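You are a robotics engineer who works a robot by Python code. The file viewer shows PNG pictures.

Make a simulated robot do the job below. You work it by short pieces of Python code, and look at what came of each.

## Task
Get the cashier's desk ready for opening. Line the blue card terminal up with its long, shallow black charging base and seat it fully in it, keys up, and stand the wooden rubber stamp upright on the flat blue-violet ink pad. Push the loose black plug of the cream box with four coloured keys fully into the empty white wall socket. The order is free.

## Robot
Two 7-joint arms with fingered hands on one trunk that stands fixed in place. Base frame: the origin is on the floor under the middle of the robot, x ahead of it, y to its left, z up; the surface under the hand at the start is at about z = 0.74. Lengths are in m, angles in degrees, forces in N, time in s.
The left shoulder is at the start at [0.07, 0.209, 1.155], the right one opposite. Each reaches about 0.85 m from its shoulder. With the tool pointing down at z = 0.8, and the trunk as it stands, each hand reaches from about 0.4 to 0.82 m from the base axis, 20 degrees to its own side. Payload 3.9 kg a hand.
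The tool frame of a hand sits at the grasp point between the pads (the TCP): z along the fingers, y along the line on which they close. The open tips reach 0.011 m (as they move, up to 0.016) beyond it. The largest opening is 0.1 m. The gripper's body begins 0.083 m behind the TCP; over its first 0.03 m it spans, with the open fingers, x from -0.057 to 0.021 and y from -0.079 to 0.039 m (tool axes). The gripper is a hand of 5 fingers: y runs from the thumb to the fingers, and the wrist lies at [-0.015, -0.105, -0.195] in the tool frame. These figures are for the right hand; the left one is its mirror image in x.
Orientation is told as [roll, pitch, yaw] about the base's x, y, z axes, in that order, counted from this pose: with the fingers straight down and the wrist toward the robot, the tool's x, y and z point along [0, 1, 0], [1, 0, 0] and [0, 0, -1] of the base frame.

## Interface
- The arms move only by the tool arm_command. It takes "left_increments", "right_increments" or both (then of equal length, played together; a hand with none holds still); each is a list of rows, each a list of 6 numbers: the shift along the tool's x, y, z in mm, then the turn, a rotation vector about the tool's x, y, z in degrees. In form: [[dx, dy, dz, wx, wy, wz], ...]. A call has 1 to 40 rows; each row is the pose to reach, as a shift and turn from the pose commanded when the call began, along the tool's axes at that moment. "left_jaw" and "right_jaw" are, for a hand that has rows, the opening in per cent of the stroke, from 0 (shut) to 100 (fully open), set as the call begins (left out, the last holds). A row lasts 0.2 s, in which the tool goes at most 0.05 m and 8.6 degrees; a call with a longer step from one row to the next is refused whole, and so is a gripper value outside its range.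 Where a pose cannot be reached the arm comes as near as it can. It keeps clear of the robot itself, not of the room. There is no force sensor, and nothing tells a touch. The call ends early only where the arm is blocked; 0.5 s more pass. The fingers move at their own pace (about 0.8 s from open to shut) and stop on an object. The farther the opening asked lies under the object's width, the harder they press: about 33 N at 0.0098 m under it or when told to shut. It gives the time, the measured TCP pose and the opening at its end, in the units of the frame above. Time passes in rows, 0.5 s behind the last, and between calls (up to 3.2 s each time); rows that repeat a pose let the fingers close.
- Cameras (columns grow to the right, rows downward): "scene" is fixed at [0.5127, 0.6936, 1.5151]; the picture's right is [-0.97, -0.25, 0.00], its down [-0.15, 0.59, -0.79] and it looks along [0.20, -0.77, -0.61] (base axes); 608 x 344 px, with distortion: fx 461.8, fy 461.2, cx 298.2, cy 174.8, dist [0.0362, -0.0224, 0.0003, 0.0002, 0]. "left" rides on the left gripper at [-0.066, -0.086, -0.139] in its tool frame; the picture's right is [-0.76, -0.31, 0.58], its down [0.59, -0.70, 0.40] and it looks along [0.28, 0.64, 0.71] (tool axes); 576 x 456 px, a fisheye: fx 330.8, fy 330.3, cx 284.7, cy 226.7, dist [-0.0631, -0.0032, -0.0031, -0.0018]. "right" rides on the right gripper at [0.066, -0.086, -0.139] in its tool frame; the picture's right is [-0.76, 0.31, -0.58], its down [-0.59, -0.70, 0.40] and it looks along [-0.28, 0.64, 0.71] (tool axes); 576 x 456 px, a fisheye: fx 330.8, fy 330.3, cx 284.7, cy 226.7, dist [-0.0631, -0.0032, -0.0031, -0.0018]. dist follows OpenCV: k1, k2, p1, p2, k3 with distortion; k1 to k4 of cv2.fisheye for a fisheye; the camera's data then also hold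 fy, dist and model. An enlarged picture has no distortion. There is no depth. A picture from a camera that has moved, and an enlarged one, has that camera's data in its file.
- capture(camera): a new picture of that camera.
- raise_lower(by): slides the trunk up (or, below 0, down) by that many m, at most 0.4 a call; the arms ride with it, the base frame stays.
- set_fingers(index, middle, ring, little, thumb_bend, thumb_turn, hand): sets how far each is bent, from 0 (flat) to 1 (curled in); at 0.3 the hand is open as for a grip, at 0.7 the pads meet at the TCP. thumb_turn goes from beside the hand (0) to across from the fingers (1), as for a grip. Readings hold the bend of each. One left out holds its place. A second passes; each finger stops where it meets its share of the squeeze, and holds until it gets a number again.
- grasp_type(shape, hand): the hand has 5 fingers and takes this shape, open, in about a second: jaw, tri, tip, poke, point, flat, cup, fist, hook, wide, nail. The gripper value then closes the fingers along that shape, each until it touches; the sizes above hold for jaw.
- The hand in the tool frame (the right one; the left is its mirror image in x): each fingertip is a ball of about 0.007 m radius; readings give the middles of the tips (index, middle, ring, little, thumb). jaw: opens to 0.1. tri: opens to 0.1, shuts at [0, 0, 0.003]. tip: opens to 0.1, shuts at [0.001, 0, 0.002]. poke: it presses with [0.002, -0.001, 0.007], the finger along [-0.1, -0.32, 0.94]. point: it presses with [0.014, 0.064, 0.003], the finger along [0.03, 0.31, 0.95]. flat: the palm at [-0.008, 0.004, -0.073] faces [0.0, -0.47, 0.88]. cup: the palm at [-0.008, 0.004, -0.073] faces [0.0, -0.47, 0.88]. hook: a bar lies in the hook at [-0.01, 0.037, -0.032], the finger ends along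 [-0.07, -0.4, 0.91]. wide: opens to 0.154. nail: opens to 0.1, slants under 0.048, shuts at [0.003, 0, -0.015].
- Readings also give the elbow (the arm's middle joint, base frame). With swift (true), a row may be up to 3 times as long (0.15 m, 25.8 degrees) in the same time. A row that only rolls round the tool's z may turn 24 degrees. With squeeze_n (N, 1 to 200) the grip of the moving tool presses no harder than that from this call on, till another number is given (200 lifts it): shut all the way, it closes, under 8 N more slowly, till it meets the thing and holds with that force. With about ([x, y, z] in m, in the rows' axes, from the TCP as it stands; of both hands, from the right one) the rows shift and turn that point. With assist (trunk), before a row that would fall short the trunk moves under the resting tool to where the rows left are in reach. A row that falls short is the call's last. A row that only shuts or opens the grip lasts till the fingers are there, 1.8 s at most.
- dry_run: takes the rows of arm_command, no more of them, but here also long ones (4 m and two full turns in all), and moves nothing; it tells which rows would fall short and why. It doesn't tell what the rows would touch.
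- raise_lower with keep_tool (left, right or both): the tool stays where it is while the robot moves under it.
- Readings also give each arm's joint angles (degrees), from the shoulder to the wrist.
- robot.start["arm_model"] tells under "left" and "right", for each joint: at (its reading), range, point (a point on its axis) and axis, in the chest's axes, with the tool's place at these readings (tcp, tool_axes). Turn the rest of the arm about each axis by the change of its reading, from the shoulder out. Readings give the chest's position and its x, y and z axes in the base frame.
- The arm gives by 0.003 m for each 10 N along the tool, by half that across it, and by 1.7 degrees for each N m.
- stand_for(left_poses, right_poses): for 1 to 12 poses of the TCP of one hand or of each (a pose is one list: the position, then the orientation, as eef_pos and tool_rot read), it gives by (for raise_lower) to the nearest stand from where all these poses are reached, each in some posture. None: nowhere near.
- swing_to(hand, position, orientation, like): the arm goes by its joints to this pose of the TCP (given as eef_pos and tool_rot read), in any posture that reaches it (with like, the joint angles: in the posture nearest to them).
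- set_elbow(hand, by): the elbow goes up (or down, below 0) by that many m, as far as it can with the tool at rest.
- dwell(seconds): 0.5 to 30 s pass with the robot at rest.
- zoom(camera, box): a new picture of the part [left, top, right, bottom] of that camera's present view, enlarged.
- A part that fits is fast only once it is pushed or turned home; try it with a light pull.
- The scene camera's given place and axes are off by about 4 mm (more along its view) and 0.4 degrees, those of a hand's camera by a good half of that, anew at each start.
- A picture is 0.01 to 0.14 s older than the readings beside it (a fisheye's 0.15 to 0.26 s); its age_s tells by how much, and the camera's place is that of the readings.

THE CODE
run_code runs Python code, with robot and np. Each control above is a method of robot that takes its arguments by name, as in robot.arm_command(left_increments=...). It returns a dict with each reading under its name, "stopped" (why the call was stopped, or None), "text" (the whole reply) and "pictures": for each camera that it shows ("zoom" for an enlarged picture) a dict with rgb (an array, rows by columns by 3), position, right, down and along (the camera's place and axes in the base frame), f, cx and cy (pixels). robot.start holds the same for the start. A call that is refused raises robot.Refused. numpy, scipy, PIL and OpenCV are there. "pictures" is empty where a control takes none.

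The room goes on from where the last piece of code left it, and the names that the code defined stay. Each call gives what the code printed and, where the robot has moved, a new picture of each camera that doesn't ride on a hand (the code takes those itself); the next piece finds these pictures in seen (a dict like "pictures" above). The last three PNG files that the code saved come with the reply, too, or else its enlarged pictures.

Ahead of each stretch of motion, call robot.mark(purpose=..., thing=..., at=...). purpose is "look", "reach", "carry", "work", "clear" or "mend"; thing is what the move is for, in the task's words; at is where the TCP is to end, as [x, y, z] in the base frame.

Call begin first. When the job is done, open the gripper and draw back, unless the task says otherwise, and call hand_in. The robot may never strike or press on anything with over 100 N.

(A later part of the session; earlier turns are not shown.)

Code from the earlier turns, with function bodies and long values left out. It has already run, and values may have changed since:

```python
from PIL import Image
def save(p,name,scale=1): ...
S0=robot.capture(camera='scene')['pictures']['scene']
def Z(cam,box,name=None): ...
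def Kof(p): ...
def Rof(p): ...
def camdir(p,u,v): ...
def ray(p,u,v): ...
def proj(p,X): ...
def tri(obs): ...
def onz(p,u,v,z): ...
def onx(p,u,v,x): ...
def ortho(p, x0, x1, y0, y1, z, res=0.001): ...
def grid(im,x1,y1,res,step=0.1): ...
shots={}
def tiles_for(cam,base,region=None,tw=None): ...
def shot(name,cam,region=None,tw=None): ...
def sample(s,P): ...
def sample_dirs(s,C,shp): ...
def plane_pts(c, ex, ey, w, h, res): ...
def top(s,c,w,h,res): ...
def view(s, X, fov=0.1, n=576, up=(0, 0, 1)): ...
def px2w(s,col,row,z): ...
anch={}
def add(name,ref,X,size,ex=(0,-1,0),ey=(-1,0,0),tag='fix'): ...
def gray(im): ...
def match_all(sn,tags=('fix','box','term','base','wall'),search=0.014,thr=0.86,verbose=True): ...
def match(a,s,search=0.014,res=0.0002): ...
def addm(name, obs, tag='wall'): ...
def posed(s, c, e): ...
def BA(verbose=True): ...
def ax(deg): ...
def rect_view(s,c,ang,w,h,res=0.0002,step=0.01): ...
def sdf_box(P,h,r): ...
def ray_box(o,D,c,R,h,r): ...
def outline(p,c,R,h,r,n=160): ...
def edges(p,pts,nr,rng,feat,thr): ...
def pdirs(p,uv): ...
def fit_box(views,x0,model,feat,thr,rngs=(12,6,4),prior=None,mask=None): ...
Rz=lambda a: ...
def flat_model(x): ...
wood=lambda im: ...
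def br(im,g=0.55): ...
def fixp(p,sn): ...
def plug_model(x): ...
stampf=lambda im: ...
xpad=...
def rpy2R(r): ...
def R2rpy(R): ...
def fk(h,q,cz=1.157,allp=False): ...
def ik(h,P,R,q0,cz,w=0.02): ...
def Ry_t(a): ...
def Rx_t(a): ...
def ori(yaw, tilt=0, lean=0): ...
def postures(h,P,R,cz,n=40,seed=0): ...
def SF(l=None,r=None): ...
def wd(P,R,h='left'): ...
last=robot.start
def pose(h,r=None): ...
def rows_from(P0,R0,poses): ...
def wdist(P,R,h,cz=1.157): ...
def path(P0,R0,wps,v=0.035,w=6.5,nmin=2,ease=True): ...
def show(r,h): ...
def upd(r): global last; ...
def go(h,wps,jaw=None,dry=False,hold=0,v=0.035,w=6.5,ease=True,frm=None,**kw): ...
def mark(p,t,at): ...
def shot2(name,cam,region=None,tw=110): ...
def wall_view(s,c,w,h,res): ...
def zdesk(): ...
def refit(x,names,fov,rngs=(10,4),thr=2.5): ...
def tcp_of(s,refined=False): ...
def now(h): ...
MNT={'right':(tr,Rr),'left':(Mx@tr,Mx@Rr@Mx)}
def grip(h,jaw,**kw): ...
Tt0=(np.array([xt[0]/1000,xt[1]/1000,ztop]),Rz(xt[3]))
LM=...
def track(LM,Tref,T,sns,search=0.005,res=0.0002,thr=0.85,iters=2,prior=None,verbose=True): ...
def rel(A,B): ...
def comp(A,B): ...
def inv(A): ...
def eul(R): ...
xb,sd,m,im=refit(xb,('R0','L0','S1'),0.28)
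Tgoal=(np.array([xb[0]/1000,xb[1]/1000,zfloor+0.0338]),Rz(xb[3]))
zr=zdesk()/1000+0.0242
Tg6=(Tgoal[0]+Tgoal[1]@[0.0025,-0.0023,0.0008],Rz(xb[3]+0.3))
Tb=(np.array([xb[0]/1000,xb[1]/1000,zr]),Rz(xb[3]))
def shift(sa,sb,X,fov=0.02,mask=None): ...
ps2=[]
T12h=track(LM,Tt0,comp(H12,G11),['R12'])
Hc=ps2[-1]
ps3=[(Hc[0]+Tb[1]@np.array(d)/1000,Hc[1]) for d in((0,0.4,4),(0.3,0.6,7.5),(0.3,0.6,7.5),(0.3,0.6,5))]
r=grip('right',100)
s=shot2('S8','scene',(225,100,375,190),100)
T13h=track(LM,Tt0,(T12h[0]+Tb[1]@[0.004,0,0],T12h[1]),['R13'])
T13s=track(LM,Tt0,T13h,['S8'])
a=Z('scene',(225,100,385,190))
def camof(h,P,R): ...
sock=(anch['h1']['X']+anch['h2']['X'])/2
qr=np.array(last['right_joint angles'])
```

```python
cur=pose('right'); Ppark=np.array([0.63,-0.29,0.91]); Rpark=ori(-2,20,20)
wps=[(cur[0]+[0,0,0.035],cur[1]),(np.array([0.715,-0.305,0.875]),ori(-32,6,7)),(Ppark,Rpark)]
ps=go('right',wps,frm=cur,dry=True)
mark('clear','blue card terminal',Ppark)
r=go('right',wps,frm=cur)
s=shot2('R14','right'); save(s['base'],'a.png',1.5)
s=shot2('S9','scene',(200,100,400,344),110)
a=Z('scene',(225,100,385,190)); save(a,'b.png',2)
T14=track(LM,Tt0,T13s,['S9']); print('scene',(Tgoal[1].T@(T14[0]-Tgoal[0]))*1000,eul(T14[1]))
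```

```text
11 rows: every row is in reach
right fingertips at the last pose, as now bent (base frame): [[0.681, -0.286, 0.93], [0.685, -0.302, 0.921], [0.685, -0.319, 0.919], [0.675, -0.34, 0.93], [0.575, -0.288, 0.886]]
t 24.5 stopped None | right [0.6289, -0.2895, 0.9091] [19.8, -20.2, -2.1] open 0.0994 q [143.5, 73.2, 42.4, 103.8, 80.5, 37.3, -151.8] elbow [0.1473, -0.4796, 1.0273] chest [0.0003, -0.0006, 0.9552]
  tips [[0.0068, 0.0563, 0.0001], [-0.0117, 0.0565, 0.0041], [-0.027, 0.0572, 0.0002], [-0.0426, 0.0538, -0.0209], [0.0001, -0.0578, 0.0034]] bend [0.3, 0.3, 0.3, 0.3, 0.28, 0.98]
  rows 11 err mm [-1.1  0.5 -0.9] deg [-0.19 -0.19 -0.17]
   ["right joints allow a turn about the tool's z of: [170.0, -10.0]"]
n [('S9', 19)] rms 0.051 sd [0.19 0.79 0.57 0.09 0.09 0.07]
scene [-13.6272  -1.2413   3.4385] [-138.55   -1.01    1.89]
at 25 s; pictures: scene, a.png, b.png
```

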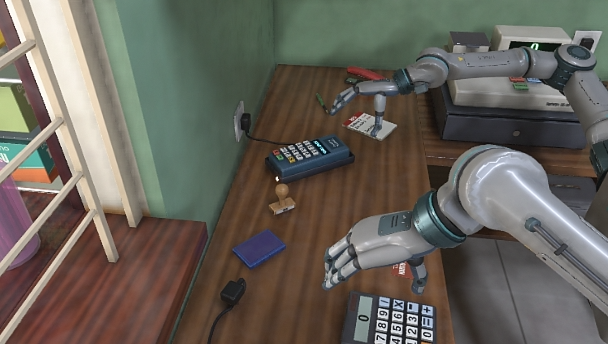

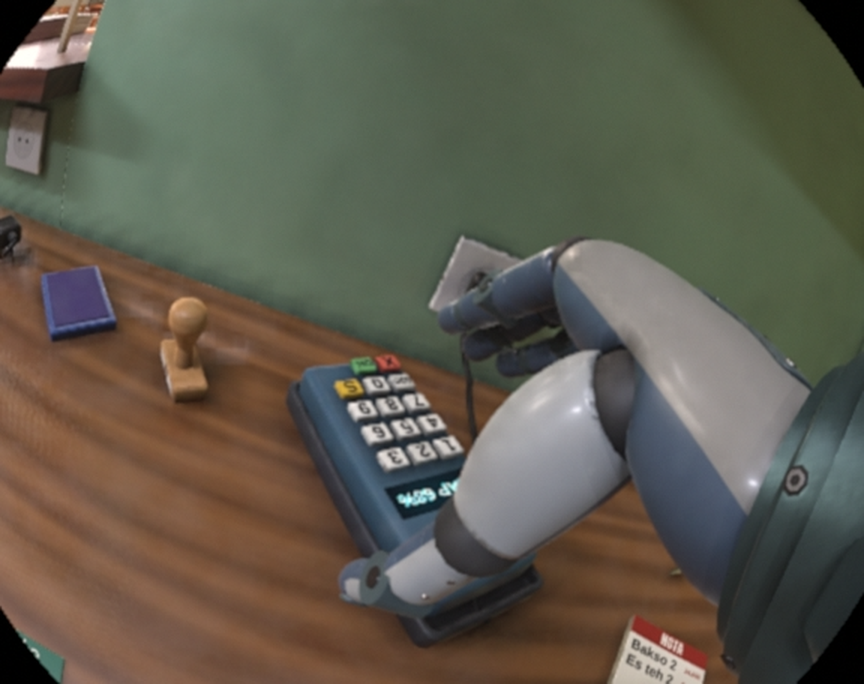

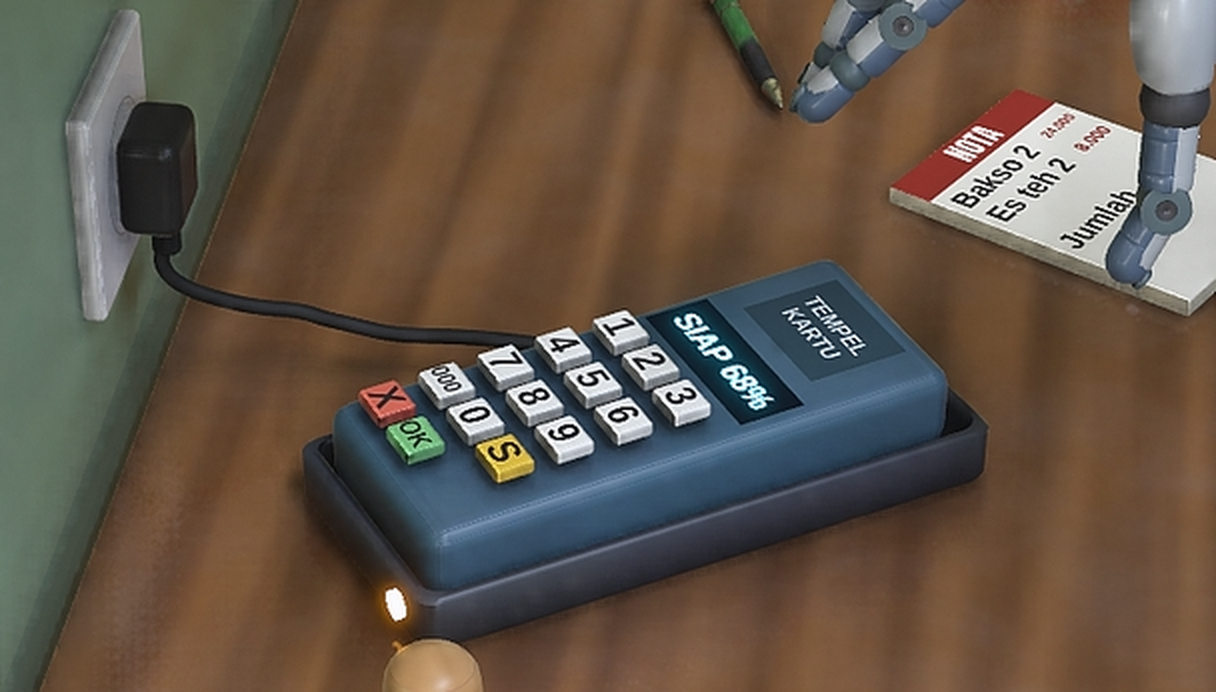

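```python
# more fixed landmarks
for n,l in zip(('p1','p2','p3','p4'),((.044,.029),(-.044,.029),(-.044,-.029),(.044,-.029))):
    pass
xpad,sd,m,im=refit(xpad,('R0','L0','S0','L1','R1','R2'),0.15); print(xpad,m)
Tp=(np.array([xpad[0]/1000,xpad[1]/1000,zdesk()/1000+0.0135]),Rz(xpad[3]))
Image.fromarray(np.hstack([rect_view(shots[k],Tp[0],xpad[3],560,420) for k in('L1','R2')])).save('a.png')
ql=np.array(last['left_joint angles']); cz=0.9555
Xk=np.array([0.7672,-0.119,0.801])
for yaw,tilt,lean in((-17,22,0),(-25,22,0),(-35,20,8),(-10,24,0),(-45,18,14)):
    R=ori(yaw,tilt,lean); R2=Rz(10)@R; P2=Tp[0]+[0,0,0.062]
    q,e=ik('left',Xk,R,np.array([100,0,45,45,-10,-50,0.]),cz); q2,e2=ik('left',P2,R2,q,cz)
    print(yaw,tilt,lean,wdist(Xk,R,'left',cz).round(3),q.round(0),round(e,1),wdist(P2,R2,'left',cz).round(3),q2.round(0),round(e2,1))
    q,e=ik('left',Xk,R,ql,cz); print('    same branch',q.round(0),round(e,1))
```

```text
[779.092   27.0374 738.7311  54.8028 100.5063  70.6457  12.9847   3.9478] 0.1558166660528531
-17 22 0 0.6 [115. -23.  13.  45. -41. -14.  51.] 0.1 0.561 [126. -18.   1.  64. -40.  -4.  54.] 0.0
    same branch [ 103.   -5.   59.   45.   64.   35. -130.] 0.0
-25 22 0 0.6 [114. -19.  16.  45. -14. -11.  12.] 0.0 0.562 [125.  -8.  11.  64. -15.  -2.  11.] 0.0
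    same branch [ 101.   -3.   61.   45.   75.   29. -145.] 0.0
-35 20 8 0.606 [112. -16.  25.  42. -22. -16.   4.] 0.0 0.568 [123.  -4.  17.  62. -23.  -6.   4.] 0.0
    same branch [ 100.   -4.   63.   42.   84.   30. -165.] 0.0
-10 24 0 0.599 [115. -23.  18.  46. -69. -23.  83.] 0.1 0.559 [127. -22.  -1.  65. -73. -10.  99.] 0.0
    same branch [ 103.   -8.   57.   46.   54.   42. -117.] 0.0
-45 18 14 0.61 [108. -12.  35.  39. -27. -20. -10.] 0.0 0.572 [121.   1.  25.  60. -27. -10.  -7.] 0.0
    same branch [ 103.   -3.   58.   45.   90.   25. -172.] 8.5
at 25 s; pictures: a.png
```

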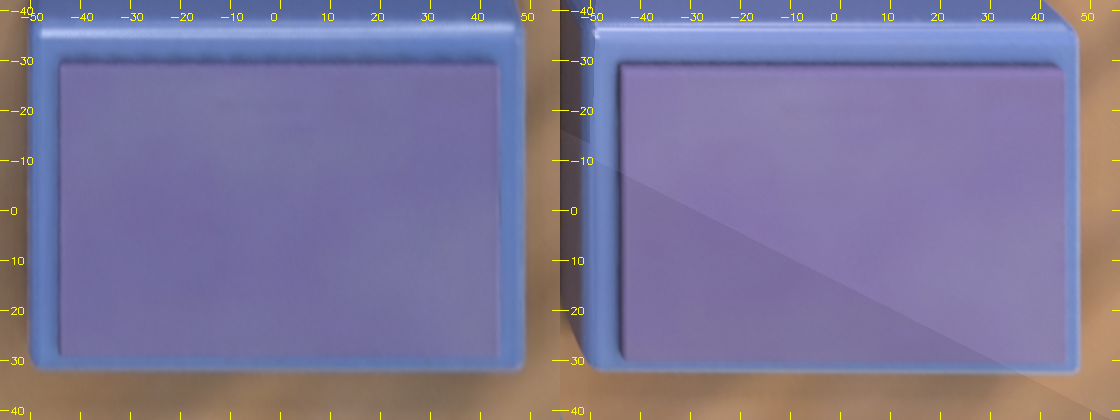

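```python
Rs=ori(-25,22,0); Ppre=Xk-0.075*Rs[:,2]-0.02*Rs[:,1]; print(Ppre)
for like in([115,-5,45,65,-60,-15,30],[115,-15,20,65,-20,-15,10],[105,5,70,65,-90,-15,30]):
    q,e=ik('left',Ppre,Rs,np.array(like,float),cz); print('goal',q.round(0),e)
    for u in np.linspace(0,1,9):
        P,R,pts=fk('left',ql+(q-ql)*u,cz,True); print('   ',P.round(2),'z',R[:,2].round(2),'y',R[:,1].round(2),'elbow',pts[3].round(2))
```

```text
[ 0.7249 -0.0993  0.863 ]
goal [130.  -9.  27.  67. -56. -10.  48.] 0.02057353615715318
    [0.52 0.28 1.02] z [-0. -0. -1.] y [ 1.  0. -0.] elbow [0.13 0.45 1.1 ]
    [0.6  0.31 1.05] z [ 0.29  0.12 -0.95] y [0.91 0.29 0.31] elbow [0.15 0.42 1.13]
    [0.67 0.3  1.1 ] z [ 0.59  0.19 -0.79] y [0.71 0.34 0.61] elbow [0.18 0.39 1.15]
    [0.73 0.24 1.14] z [ 0.8   0.12 -0.58] y [0.55 0.25 0.8 ] elbow [0.21 0.36 1.16]
    [0.76 0.15 1.14] z [ 0.88 -0.08 -0.47] y [0.48 0.1  0.87] elbow [0.23 0.32 1.17]
    [0.76 0.05 1.1 ] z [ 0.8  -0.29 -0.52] y [ 0.52 -0.08  0.85] elbow [0.26 0.28 1.17]
    [ 0.75 -0.03  1.03] z [ 0.63 -0.38 -0.67] y [ 0.63 -0.26  0.73] elbow [0.28 0.23 1.16]
    [ 0.74 -0.08  0.94] z [ 0.45 -0.32 -0.84] y [ 0.75 -0.38  0.55] elbow [0.29 0.19 1.14]
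    [ 0.72 -0.1   0.86] z [ 0.34 -0.16 -0.93] y [ 0.84 -0.39  0.37] elbow [0.3  0.15 1.12]
goal [133. -15.  20.  67. -17.  -7.  15.] 0.005400220041027481
    [0.52 0.28 1.02] z [-0. -0. -1.] y [ 1.  0. -0.] elbow [0.13 0.45 1.1 ]
    [0.59 0.3  1.03] z [ 0.23  0.1  -0.97] y [0.94 0.25 0.24] elbow [0.15 0.42 1.13]
    [0.66 0.29 1.06] z [ 0.47  0.18 -0.87] y [0.81 0.32 0.5 ] elbow [0.18 0.39 1.16]
    [0.72 0.25 1.09] z [ 0.67  0.17 -0.73] y [0.68 0.26 0.69] elbow [0.21 0.35 1.17]
    [0.76 0.18 1.1 ] z [ 0.78  0.05 -0.62] y [0.61 0.13 0.78] elbow [0.23 0.31 1.18]
    [0.77 0.09 1.07] z [ 0.79 -0.11 -0.61] y [ 0.61 -0.02  0.79] elbow [0.25 0.26 1.17]
    [0.77 0.01 1.01] z [ 0.68 -0.24 -0.69] y [ 0.67 -0.18  0.72] elbow [0.27 0.22 1.16]
    [ 0.75 -0.06  0.94] z [ 0.51 -0.26 -0.82] y [ 0.76 -0.32  0.57] elbow [0.29 0.17 1.15]
    [ 0.72 -0.1   0.86] z [ 0.34 -0.16 -0.93] y [ 0.84 -0.39  0.37] elbow [0.29 0.13 1.12]
goal [113.   8.  62.  67. -95. -35.  64.] 0.019800039916378485
    [0.52 0.28 1.02] z [-0. -0. -1.] y [ 1.  0. -0.] elbow [0.13 0.45 1.1 ]
    [0.62 0.3  1.07] z [ 0.4   0.11 -0.91] y [0.87 0.25 0.42] elbow [0.16 0.43 1.12]
    [0.69 0.27 1.14] z [ 0.74  0.12 -0.67] y [0.63 0.24 0.74] elbow [0.19 0.41 1.13]
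    [0.72 0.19 1.19] z [ 0.9  -0.07 -0.43] y [0.44 0.11 0.89] elbow [0.22 0.38 1.14]
    [0.73 0.08 1.18] z [ 0.86 -0.35 -0.38] y [ 0.38 -0.06  0.92] elbow [0.25 0.35 1.13]
    [ 0.72 -0.02  1.11] z [ 0.68 -0.52 -0.52] y [ 0.45 -0.27  0.85] elbow [0.28 0.32 1.12]
    [ 0.71 -0.08  1.02] z [ 0.47 -0.49 -0.73] y [ 0.58 -0.45  0.68] elbow [0.3  0.29 1.11]
    [ 0.71 -0.1   0.93] z [ 0.34 -0.33 -0.88] y [ 0.72 -0.51  0.47] elbow [0.33 0.26 1.08]
    [ 0.72 -0.1   0.86] z [ 0.34 -0.16 -0.93] y [ 0.84 -0.39  0.37] elbow [0.34 0.22 1.06]
at 25 s; pictures: none, as the robot has not moved
```

```python
mark('reach','wooden rubber stamp',Xk)
r=upd(robot.grasp_type(shape='tri',hand='left')); show(r,'left')
q,e=ik('left',Ppre,Rs,np.array([128,-8,30,67,-50,-11,42.]),cz); print(q.round(0))
r=upd(robot.swing_to(hand='left',position=[float(v) for v in Ppre],orientation=[float(v) for v in R2rpy(Rs)],like=[float(v) for v in q])); show(r,'left'); print(r['text'][-400:])
s=shot2('L2','left'); save(s['base'],'a.png',1.5)
s=shot2('S10','scene',(230,100,400,280),110)
s=shot2('R15','right',(0,40,260,300)); save(s['base'],'b.png',1.5)
a=Z('scene',(240,100,400,230)); save(a,'c.png',2)
```

```text
t 25.4 stopped None | left [0.5153, 0.2787, 1.019] [0.0, 0.0, 0.2] open 0.0999 q [165.7, 60.4, 43.1, 103.7, 79.0, 88.8, -172.4] elbow [0.1302, 0.4486, 1.1055] chest [0.0003, -0.0006, 0.9552]
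  tips [[-0.0088, 0.0551, 0.0006], [0.0097, 0.0572, 0.0037], [0.024, -0.0164, -0.038], [0.035, -0.0126, -0.0393], [0.0003, -0.058, 0.0035]] bend [0.31, 0.3, 0.92, 0.9, 0.29, 0.98]
[131. -10.  26.  67. -51.  -9.  44.]
t 29.9 stopped None | left [0.7248, -0.0993, 0.8635] [0.3, -22.1, -25.0] open 0.0999 q [130.6, -9.9, 27.0, 66.7, -55.6, -10.4, 48.1] elbow [0.2999, 0.1459, 1.1182] chest [0.0005, 0.0001, 0.956]
  tips [[-0.0088, 0.0551, 0.0006], [0.0097, 0.0572, 0.0037], [0.0245, -0.0157, -0.0407], [0.0347, -0.0158, -0.0493], [0.0003, -0.058, 0.0035]] bend [0.31, 0.3, 0.94, 0.96, 0.29, 0.98]
0068, 0.0563, 0.0001], [-0.0117, 0.0565, 0.0041], [-0.027, 0.0572, 0.0002], [-0.0426, 0.0538, -0.0209], [0.0001, -0.0578, 0.0034]]
right_joint angles: [143.6, 73.3, 42.4, 103.8, 80.5, 37.5, -151.7]
right_elbow: [0.1481, -0.4805, 1.0277]
trunk travel left (down, up): [-0.597, 0.243]
chest position: [0.0005, 0.0001, 0.956]
chest axes: [[1.0, 0.0, 0.0002], [0.0, 1.0, -0.0001], [-0.0002, 0.0001, 1.0]]
at 30 s; pictures: scene, a.png, b.png, c.png
```

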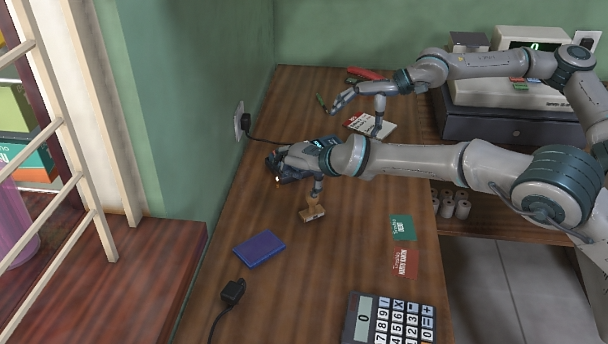

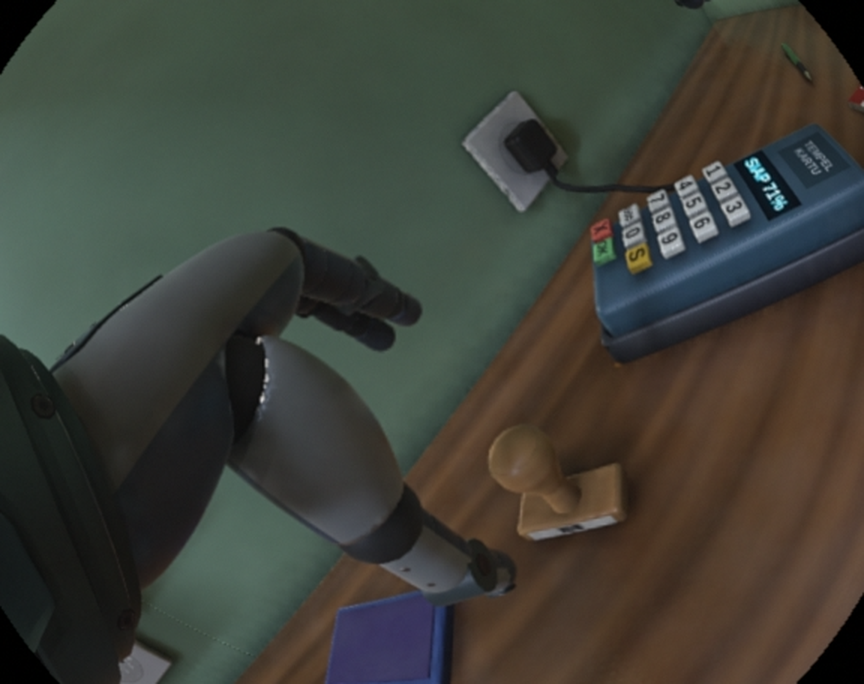

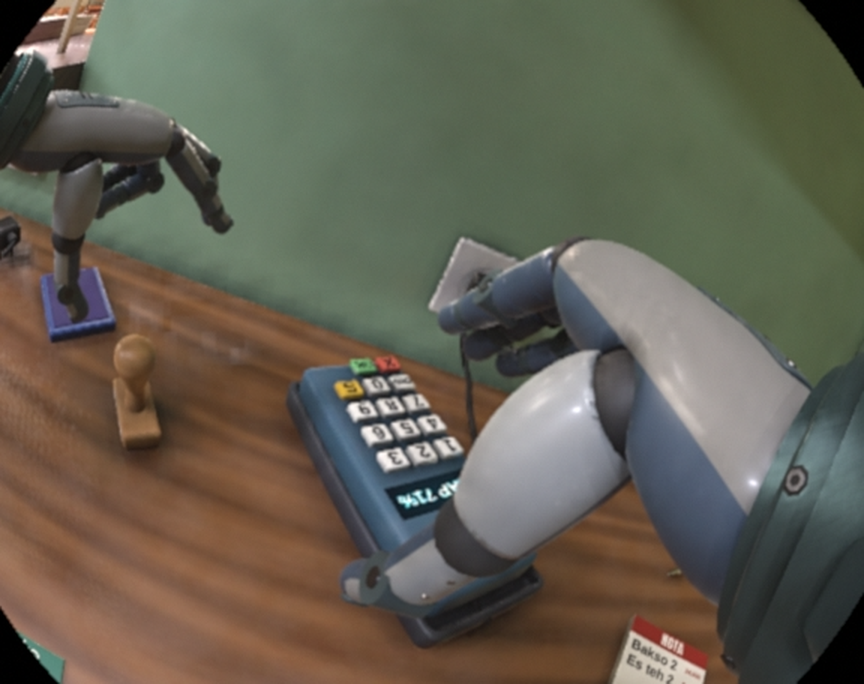

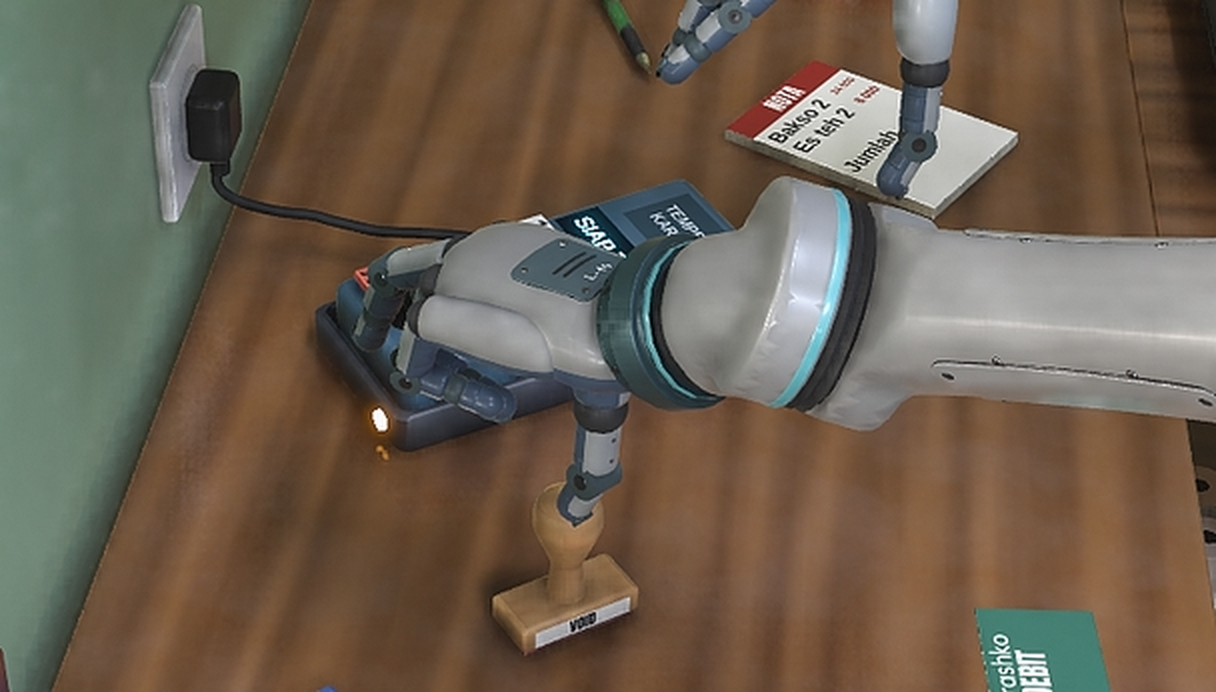

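```python
shot2('S10','scene',(200,100,430,344),110)
a=top(shots['S9'],[0.68,-0.05,0.739],1200,700,0.0006); b=top(shots['S10'],[0.68,-0.05,0.739],1200,700,0.0006)
Image.fromarray((a*0.5+b*0.5).astype(np.uint8)).save('a.png')
T15=track(LM,Tt0,T14,['R15']) if False else None
X0,e=tri([(fixp(shots['L2']['base'],'L2'),524/1.5,460/1.5),(fixp(shots['R15']['base'],'R15'),134/1.5,356/1.5)]); print(X0,e)
VS=[view(shots[k],X0-[0,0,0.028],0.11,500) for k in('R15','L2','S10')]
Image.fromarray(np.hstack([br(v['rgb'],0.7) for v in VS])).save('b.png')
```

```text
[ 0.7052 -0.116   0.8217] [12.8673 12.8673]
at 30 s; pictures: a.png, b.png
```

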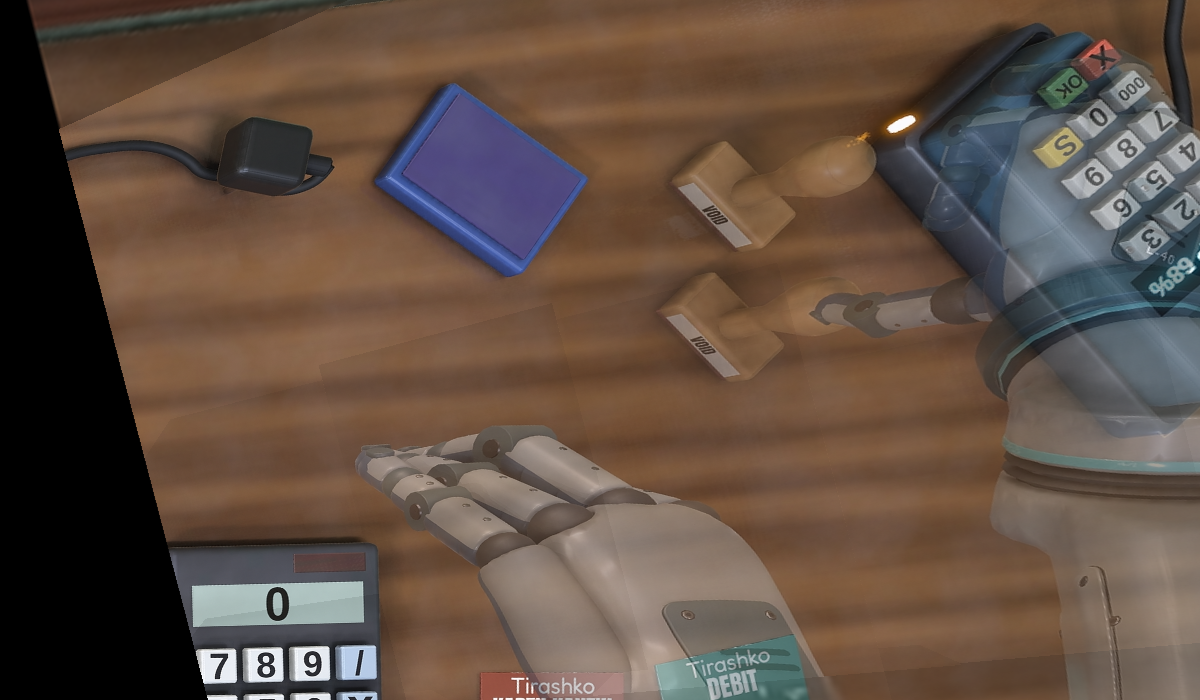

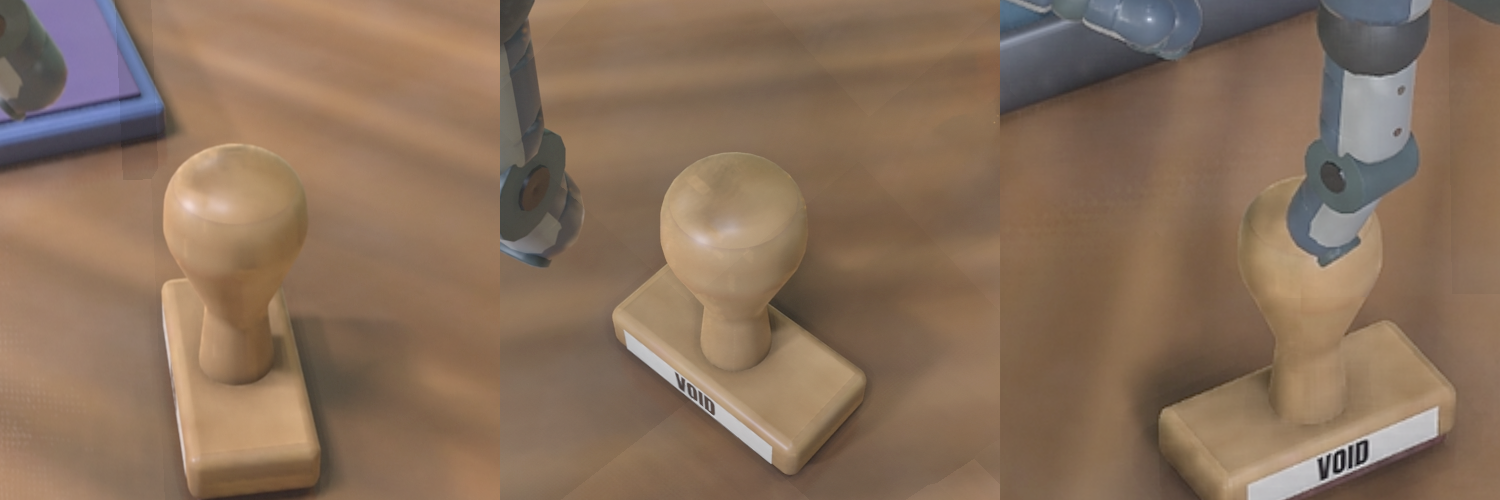

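```python
for o in([(VS[0],235,212),(VS[1],234,224),(VS[2],311,243)],[(VS[0],235,212),(VS[1],234,224)],[(VS[0],235,212),(VS[2],311,243)],[(VS[1],234,224),(VS[2],311,243)]):
    print(tri(o))
for v,uv in zip(VS,((235,212),(234,224),(311,243))): print(onz(v,*uv,0.801))
for k in('L2','R15','S10'): print(k,shots[k]['base']['age_s'],[t['age_s'] for t in shots[k]['tiles']][:3])
P,R=tcp_of(shots['L2']); print(P,R2rpy(R))
```

```text
(array([ 0.6969, -0.1131,  0.8065]), array([4.5609, 4.0559, 7.8419]))
(array([ 0.7046, -0.1126,  0.8034]), array([0.0778, 0.0778]))
(array([ 0.6954, -0.1141,  0.8048]), array([6.0267, 6.0267]))
(array([ 0.6936, -0.1102,  0.8086]), array([5.5548, 5.5548]))
[ 0.7067 -0.111   0.801 ]
[ 0.7067 -0.1127  0.801 ]
[ 0.6907 -0.1129  0.801 ]
L2 0.24 [0.207, 0.207, 0.207]
R15 0.172 [0.172, 0.172, 0.172]
S10 0.068 [0.068, 0.068, 0.068]
[ 0.725  -0.0983  0.8634] [  0.2824 -22.1029 -24.8762]
at 30 s; pictures: none, as the robot has not moved
```

```python
r=upd(robot.dwell(seconds=1.0))
s=shot2('L3','left'); save(s['base'],'a.png',1.5)
s=shot2('S11','scene',(200,100,430,344),110)
s=shot2('R16','right',(0,40,260,400)); save(s['base'],'b.png',1.5)
```

```text
at 31 s; pictures: scene, a.png, b.png
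```

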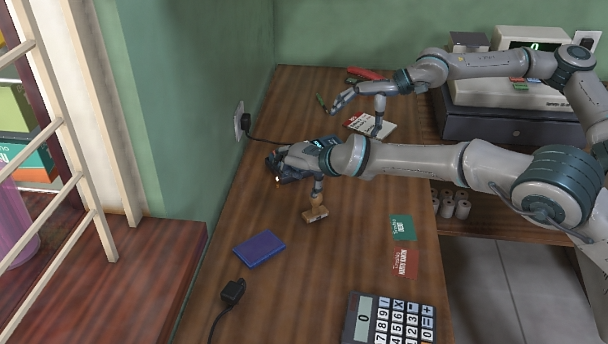

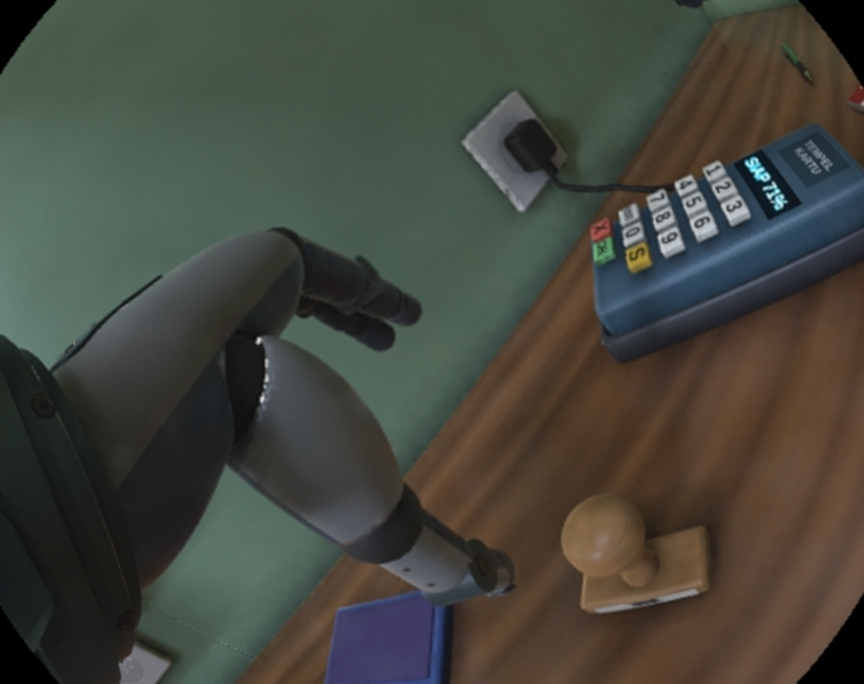

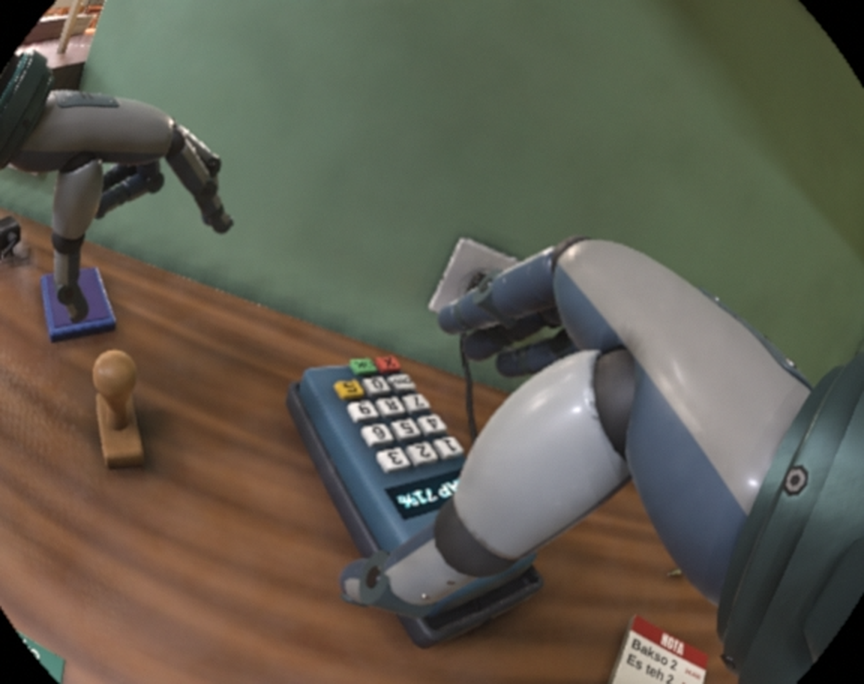

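```python
# landmarks: pad corners, terminal keys at its new place, the base's wall socket
Tp=(np.array([xpad[0]/1000,xpad[1]/1000,zdesk()/1000+0.0137]),Rz(xpad[3]))
for n,l in zip(('p1','p2','p3','p4'),((.044,.029),(-.044,.029),(-.044,-.029),(.044,-.029))):
    add(n,'L1',Tp[0]+Tp[1]@[l[0],l[1],0],0.007,tag='pad')
for i,(l,sz,ref) in enumerate(LM):
    if i in(0,1,2,4,6,8,10,11,13,17,18):
        add('n%d'%i,'L3',T14[0]+T14[1]@l,sz,ex=T14[1][:,0],ey=-T14[1][:,1],tag='term2')
for k in('S11','S9','R14','R16','R13'): match_all(k,tags=('term2','fix','wall'),search=0.005,thr=0.88)
match_all('L3',tags=('fix','wall'),search=0.005,thr=0.88)
BA()
X0=np.array([0.68,-0.112,0.802])
VS=[view(shots[k],X0-[0,0,0.028],0.11,500) for k in('R16','L3','S11')]
Image.fromarray(np.hstack([br(v['rgb'],0.7) for v in VS])).save('b.png')
```

```text
S11 kartu 0.98 (-0.1,0.1); kantin 0.98 (0.0,0.1); c0 0.96 (-0.0,-0.0); c9 0.98 (0.0,0.0); c/ 0.99 (0.1,0.1); cX 0.98 (0.0,0.0); c+ 0.97 (-0.0,0.0); c7 0.99 (-0.0,-0.1); c00 0.96 (-0.1,-0.1); c5 0.97 (-0.0,0.1); debit 0.98 (-0.1,0.0); gc1 0.89 (-0.8,0.1); n18 0.97 (-0.2,2.0)
S9 c0 0.99 (-0.0,-0.1); c9 0.98 (0.0,0.0); c/ 0.99 (0.1,0.1); cX 0.94 (0.2,-0.1); c+ 0.93 (0.5,-0.6); c7 0.99 (-0.0,-0.1); c00 0.93 (0.5,-0.5); c5 0.94 (-0.0,-0.1); n0 0.91 (1.9,1.6); n2 0.93 (1.6,1.3); n4 0.88 (1.6,2.2); n6 0.93 (1.3,1.8); n8 0.98 (1.0,1.4); n10 0.94 (1.0,2.2); n11 0.98 (0.7,1.7); n13 0.94 (0.8,2.2); n17 0.98 (-0.2,1.8); n18 0.97 (-0.2,2.0)
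R14 h1 0.99 (-0.9,-3.1); n0 0.97 (-3.4,0.4); n1 0.94 (-3.5,0.3); n2 0.99 (-3.2,0.5); n4 0.95 (-3.5,0.5); n6 0.97 (-3.3,0.5); n8 0.99 (-3.0,0.5); n10 0.98 (-3.4,0.6); n11 0.98 (-3.0,0.7); n13 0.97 (-3.4,0.7)
R16 n0 0.97 (-1.7,1.4); n2 0.99 (-1.7,1.2); n8 0.99 (-2.0,1.1); n11 0.89 (-2.1,1.2)
R13 n0 0.95 (2.5,2.4); n1 0.91 (2.5,2.5); n2 0.98 (2.4,2.2); n4 0.90 (2.3,2.5); n6 0.95 (2.3,2.2); n8 0.97 (2.3,2.0); n10 0.93 (2.2,2.3); n17 0.98 (2.3,1.6)
L3 
scene [-0.76  1.97 -1.22 -0.26 -0.22 -0.24] sd [1.49 1.46 1.46 0.06 0.07 0.08]
left [ 3.63 -1.39 -4.1  -0.06 -0.05  0.08] sd [1.   0.98 0.85 0.09 0.07 0.07]
right [-1.86 -1.98 -3.83 -0.16  0.27  0.1 ] sd [0.83 0.88 0.82 0.07 0.06 0.07]
rms mm 0.13 cost 37.6 worst [('R0', 'sillB', np.float64(0.78)), ('S9', 'c+', np.float64(0.62)), ('S9', 'c00', np.float64(0.57)), ('R0', 'sillT', np.float64(0.53)), ('S0', 'sillB', np.float64(0.47)), ('L0', 'sillB', np.float64(0.44))]
  S0 [-0. -0.  0. -0. -0.  0.] 22
  L0 [-0.09  0.18 -0.41 -0.04  0.03 -0.02] 27
  R0 [-0.37 -0.31  0.42  0.1   0.01  0.02] 22
  L1 [ 0.11 -0.04  0.36  0.02 -0.05  0.04] 24
  R1 [ 0.42  0.25 -0.18 -0.03  0.03 -0.02] 14
  R2 [ 0.8  -0.24 -0.04  0.01  0.04 -0.03] 10
  R3 [-0.65  0.01 -0.5  -0.02 -0.04  0.03] 1
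  R13 [-0.06 -0.12  0.04  0.   -0.01  0.06] 8
  R14 [-0.22  0.34  0.29 -0.09  0.01 -0.05] 10
  S9 [ 0.  0. -0. -0.  0. -0.] 18
  L3 [ 0.13 -0.2  -0.02  0.01  0.02 -0.02] 11
  S11 [-0. -0.  0.  0. -0. -0.] 13
  R16 [ 0.01 -0.   -0.1   0.01 -0.    0.  ] 4
at 31 s; pictures: b.png
```

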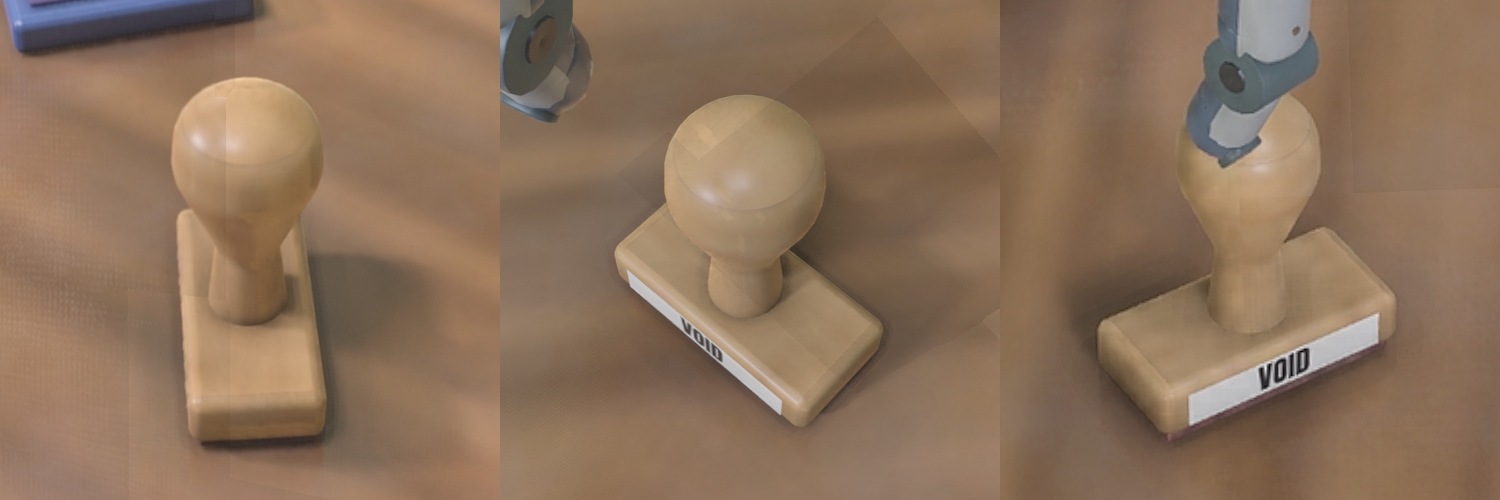

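```python
Xk,e=tri([(VS[0],247,150),(VS[1],245,175),(VS[2],249,157)]); print(Xk,e)
lab=[tri([(VS[1],*a),(VS[2],*b)]) for a,b in(((129,270),(189,394)),((281,402),(379,314)),((281,415),(378,342)),((131,282),(190,425)))]
for l in lab: print(l)
d=lab[0][0]+lab[3][0]-lab[1][0]-lab[2][0]; ys=np.degrees(np.arctan2(d[1],d[0])); print('stamp yaw',ys,'desk',zdesk())
xpad,sd,m,im=refit(xpad,('R0','L0','S0','L1','R1','R2','S11'),0.15); print(xpad,m)
Tp=(np.array([xpad[0]/1000,xpad[1]/1000,zdesk()/1000+0.0137]),Rz(xpad[3]))
ql=np.array(last['left_joint angles'])
for yaw,tilt,lean in((-25,12,0),(-22,10,0),(-25,15,0),(-25,8,0)):
    R=ori(yaw,tilt,lean); R2=Rz(xpad[3]-ys)@R; P2=Tp[0]+[0,0,0.062]
    q,e=ik('left',Xk,R,ql,cz); q2,e2=ik('left',P2,R2,q,cz)
    print(yaw,tilt,lean,wdist(Xk,R,'left',cz).round(3),q.round(0),round(e,1),wdist(P2,R2,'left',cz).round(3),q2.round(0),round(e2,1))
print('knob in tool frame now',rel(tcp_of(shots['L3'],True),(Xk,np.eye(3)))[0])
```

```text
[ 0.6802 -0.1109  0.8023] [0.3622 0.26   0.5391]
(array([ 0.6874, -0.0835,  0.755 ]), array([0.3251, 0.3251]))
(array([ 0.6516, -0.1174,  0.755 ]), array([0.1251, 0.1251]))
(array([ 0.6518, -0.1177,  0.7463]), array([0.0785, 0.0785]))
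(array([ 0.6877, -0.083 ,  0.7467]), array([0.4528, 0.4528]))
stamp yaw 43.72344749625566 desk 740.2642371108961
[777.0101  26.8297 739.9512  54.7665 100.4808  70.6433  12.9786   4.0633] 0.14768920322395102
-25 12 0 0.546 [129. -11.  30.  71. -52. -18.  48.] 0.0 0.588 [117.   2.  34.  52. -46. -29.  35.] 0.0
-22 10 0 0.551 [128. -12.  31.  68. -49. -23.  50.] 0.0 0.593 [116.   0.  33.  49. -44. -34.  38.] 0.0
-25 15 0 0.537 [132. -15.  24.  74. -54.  -9.  53.] 0.0 0.579 [119.   1.  29.  57. -49. -22.  38.] 0.0
-25 8 0 0.558 [125.  -8.  35.  66. -47. -27.  43.] 0.0 0.6 [113.   2.  38.  45. -41. -39.  30.] 0.0
knob in tool frame now [-0.0303 -0.0557  0.0433]
at 31 s; pictures: none, as the robot has not moved
```

```python
Rs=ori(-24,11,0); Ps=Xk-Rs@[0.0005,0,0.003]
cur=tcp_of(shots['L3'],True)
wps=[(Ps-Rs[:,2]*0.046,ori(-24,12,0)),(Ps,Rs)]
ps=go('left',wps,frm=cur,dry=True,v=0.018)
for P,R in ps: print(rel((P,R),(Xk,np.eye(3)))[0].round(3),end=' ')
mark('reach','wooden rubber stamp',Ps)
r=go('left',wps,frm=cur,v=0.018,jaw=62)
s=shot2('L4','left',(170,130,520,456)); save(s['base'],'a.png',1.5)
a=Z('scene',(265,150,365,235)); save(a,'b.png',1.5)
```

```text
7 rows: every row is in reach
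left fingertips at the last pose, as now bent (base frame): [[0.725, -0.142, 0.815], [0.735, -0.127, 0.812], [0.668, -0.08, 0.842], [0.671, -0.071, 0.85], [0.628, -0.089, 0.791]]
[-0.022 -0.041  0.05 ] [-0.01  -0.02   0.054] [-0.002 -0.005  0.053] [ 0.001 -0.     0.047] [0.002 0.001 0.033] [0.002 0.001 0.013] [ 0.    -0.     0.003] t 33.1 stopped None | left [0.6791, -0.1119, 0.8034] [-0.5, -10.9, -24.1] open 0.061 q [128.3, -10.2, 31.3, 69.6, -49.0, -20.5, 46.8] elbow [0.3065, 0.1416, 1.1111] chest [0.0006, 0.0001, 0.956]
  tips [[-0.0074, 0.0385, 0.0039], [0.009, 0.0385, 0.0047], [0.0226, -0.0164, -0.0419], [0.0326, -0.0162, -0.049], [-0.0008, -0.0391, 0.0038]] bend [0.46, 0.46, 0.94, 0.96, 0.45, 1.0]
  rows 7 err mm [-0.4 -0.8 -1.9] deg [-0.41  0.29 -0.19]
   ["left joints allow a turn about the tool's z of: [60.0, -10.0]"]
at 33 s; pictures: scene, a.png, b.png
```

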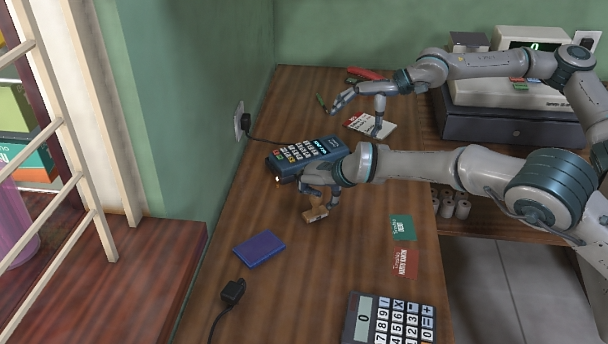

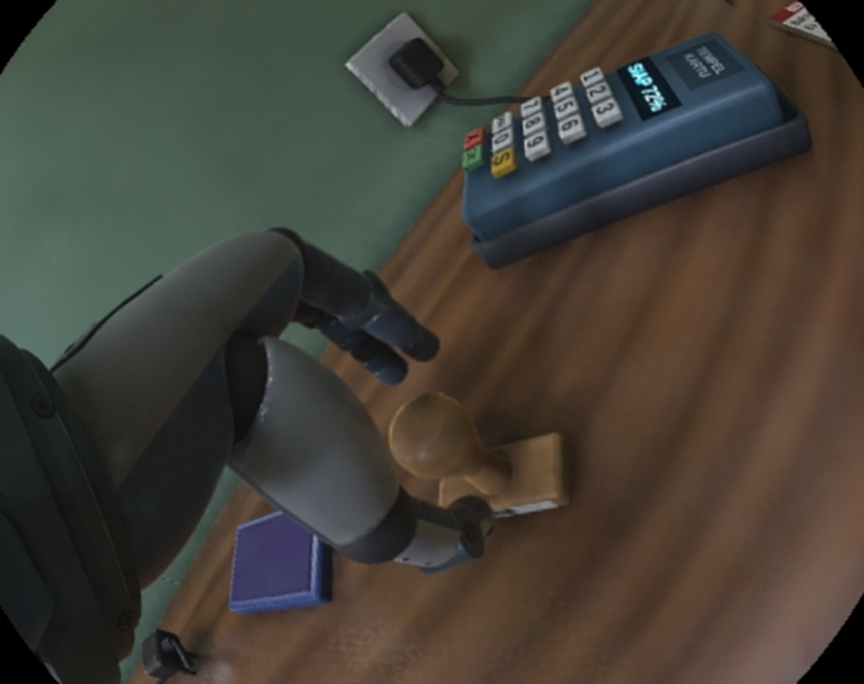

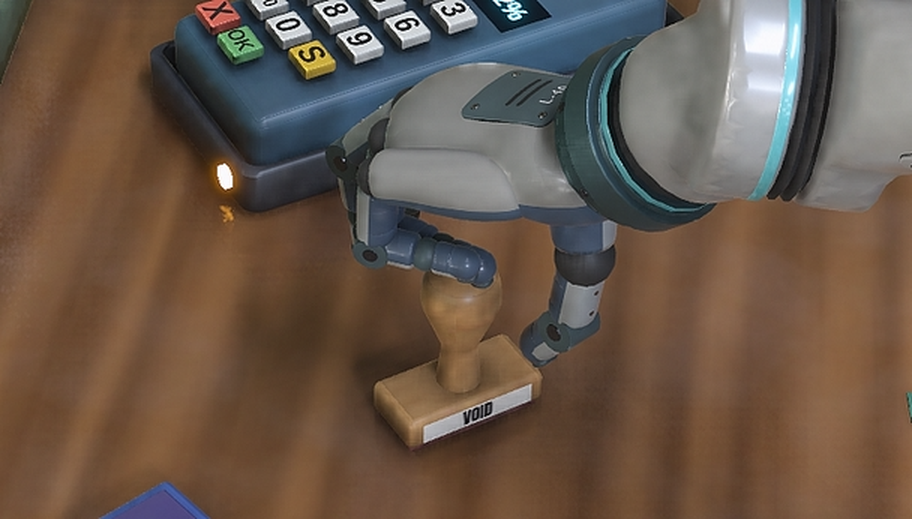

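```python
H=tcp_of(shots['L4']); print('knob in tool',rel(H,(Xk,np.eye(3)))[0], proj(fixp(shots['L4']['base'],'L4'),[Xk])*1.5)
r=grip('left',0,squeeze_n=12)
s=shot2('L5','left',(170,200,430,400)); save(s['base'],'a.png',1.5)
s=shot2('S12','scene',(280,170,350,235),70)
a=Z('scene',(265,150,365,235)); save(a,'b.png',1.5)
```

```text
knob in tool [0.0013 0.0012 0.0028] [[428.6348 436.2683]]
t 35.2 stopped None | left [0.6793, -0.112, 0.803] [-0.5, -10.9, -24.1] open 0.0234 q [128.3, -10.3, 31.2, 69.6, -49.0, -20.4, 46.9] elbow [0.3024, 0.1417, 1.1109] chest [0.0008, 0.0001, 0.956]
  tips [[-0.0087, 0.0157, 0.0033], [0.0084, 0.0185, 0.0032], [0.0219, -0.0179, -0.0428], [0.0324, -0.0179, -0.0513], [-0.0005, -0.0227, 0.0031]] bend [0.63, 0.62, 0.95, 0.98, 0.59, 1.0]
at 35 s; pictures: scene, a.png, b.png
```

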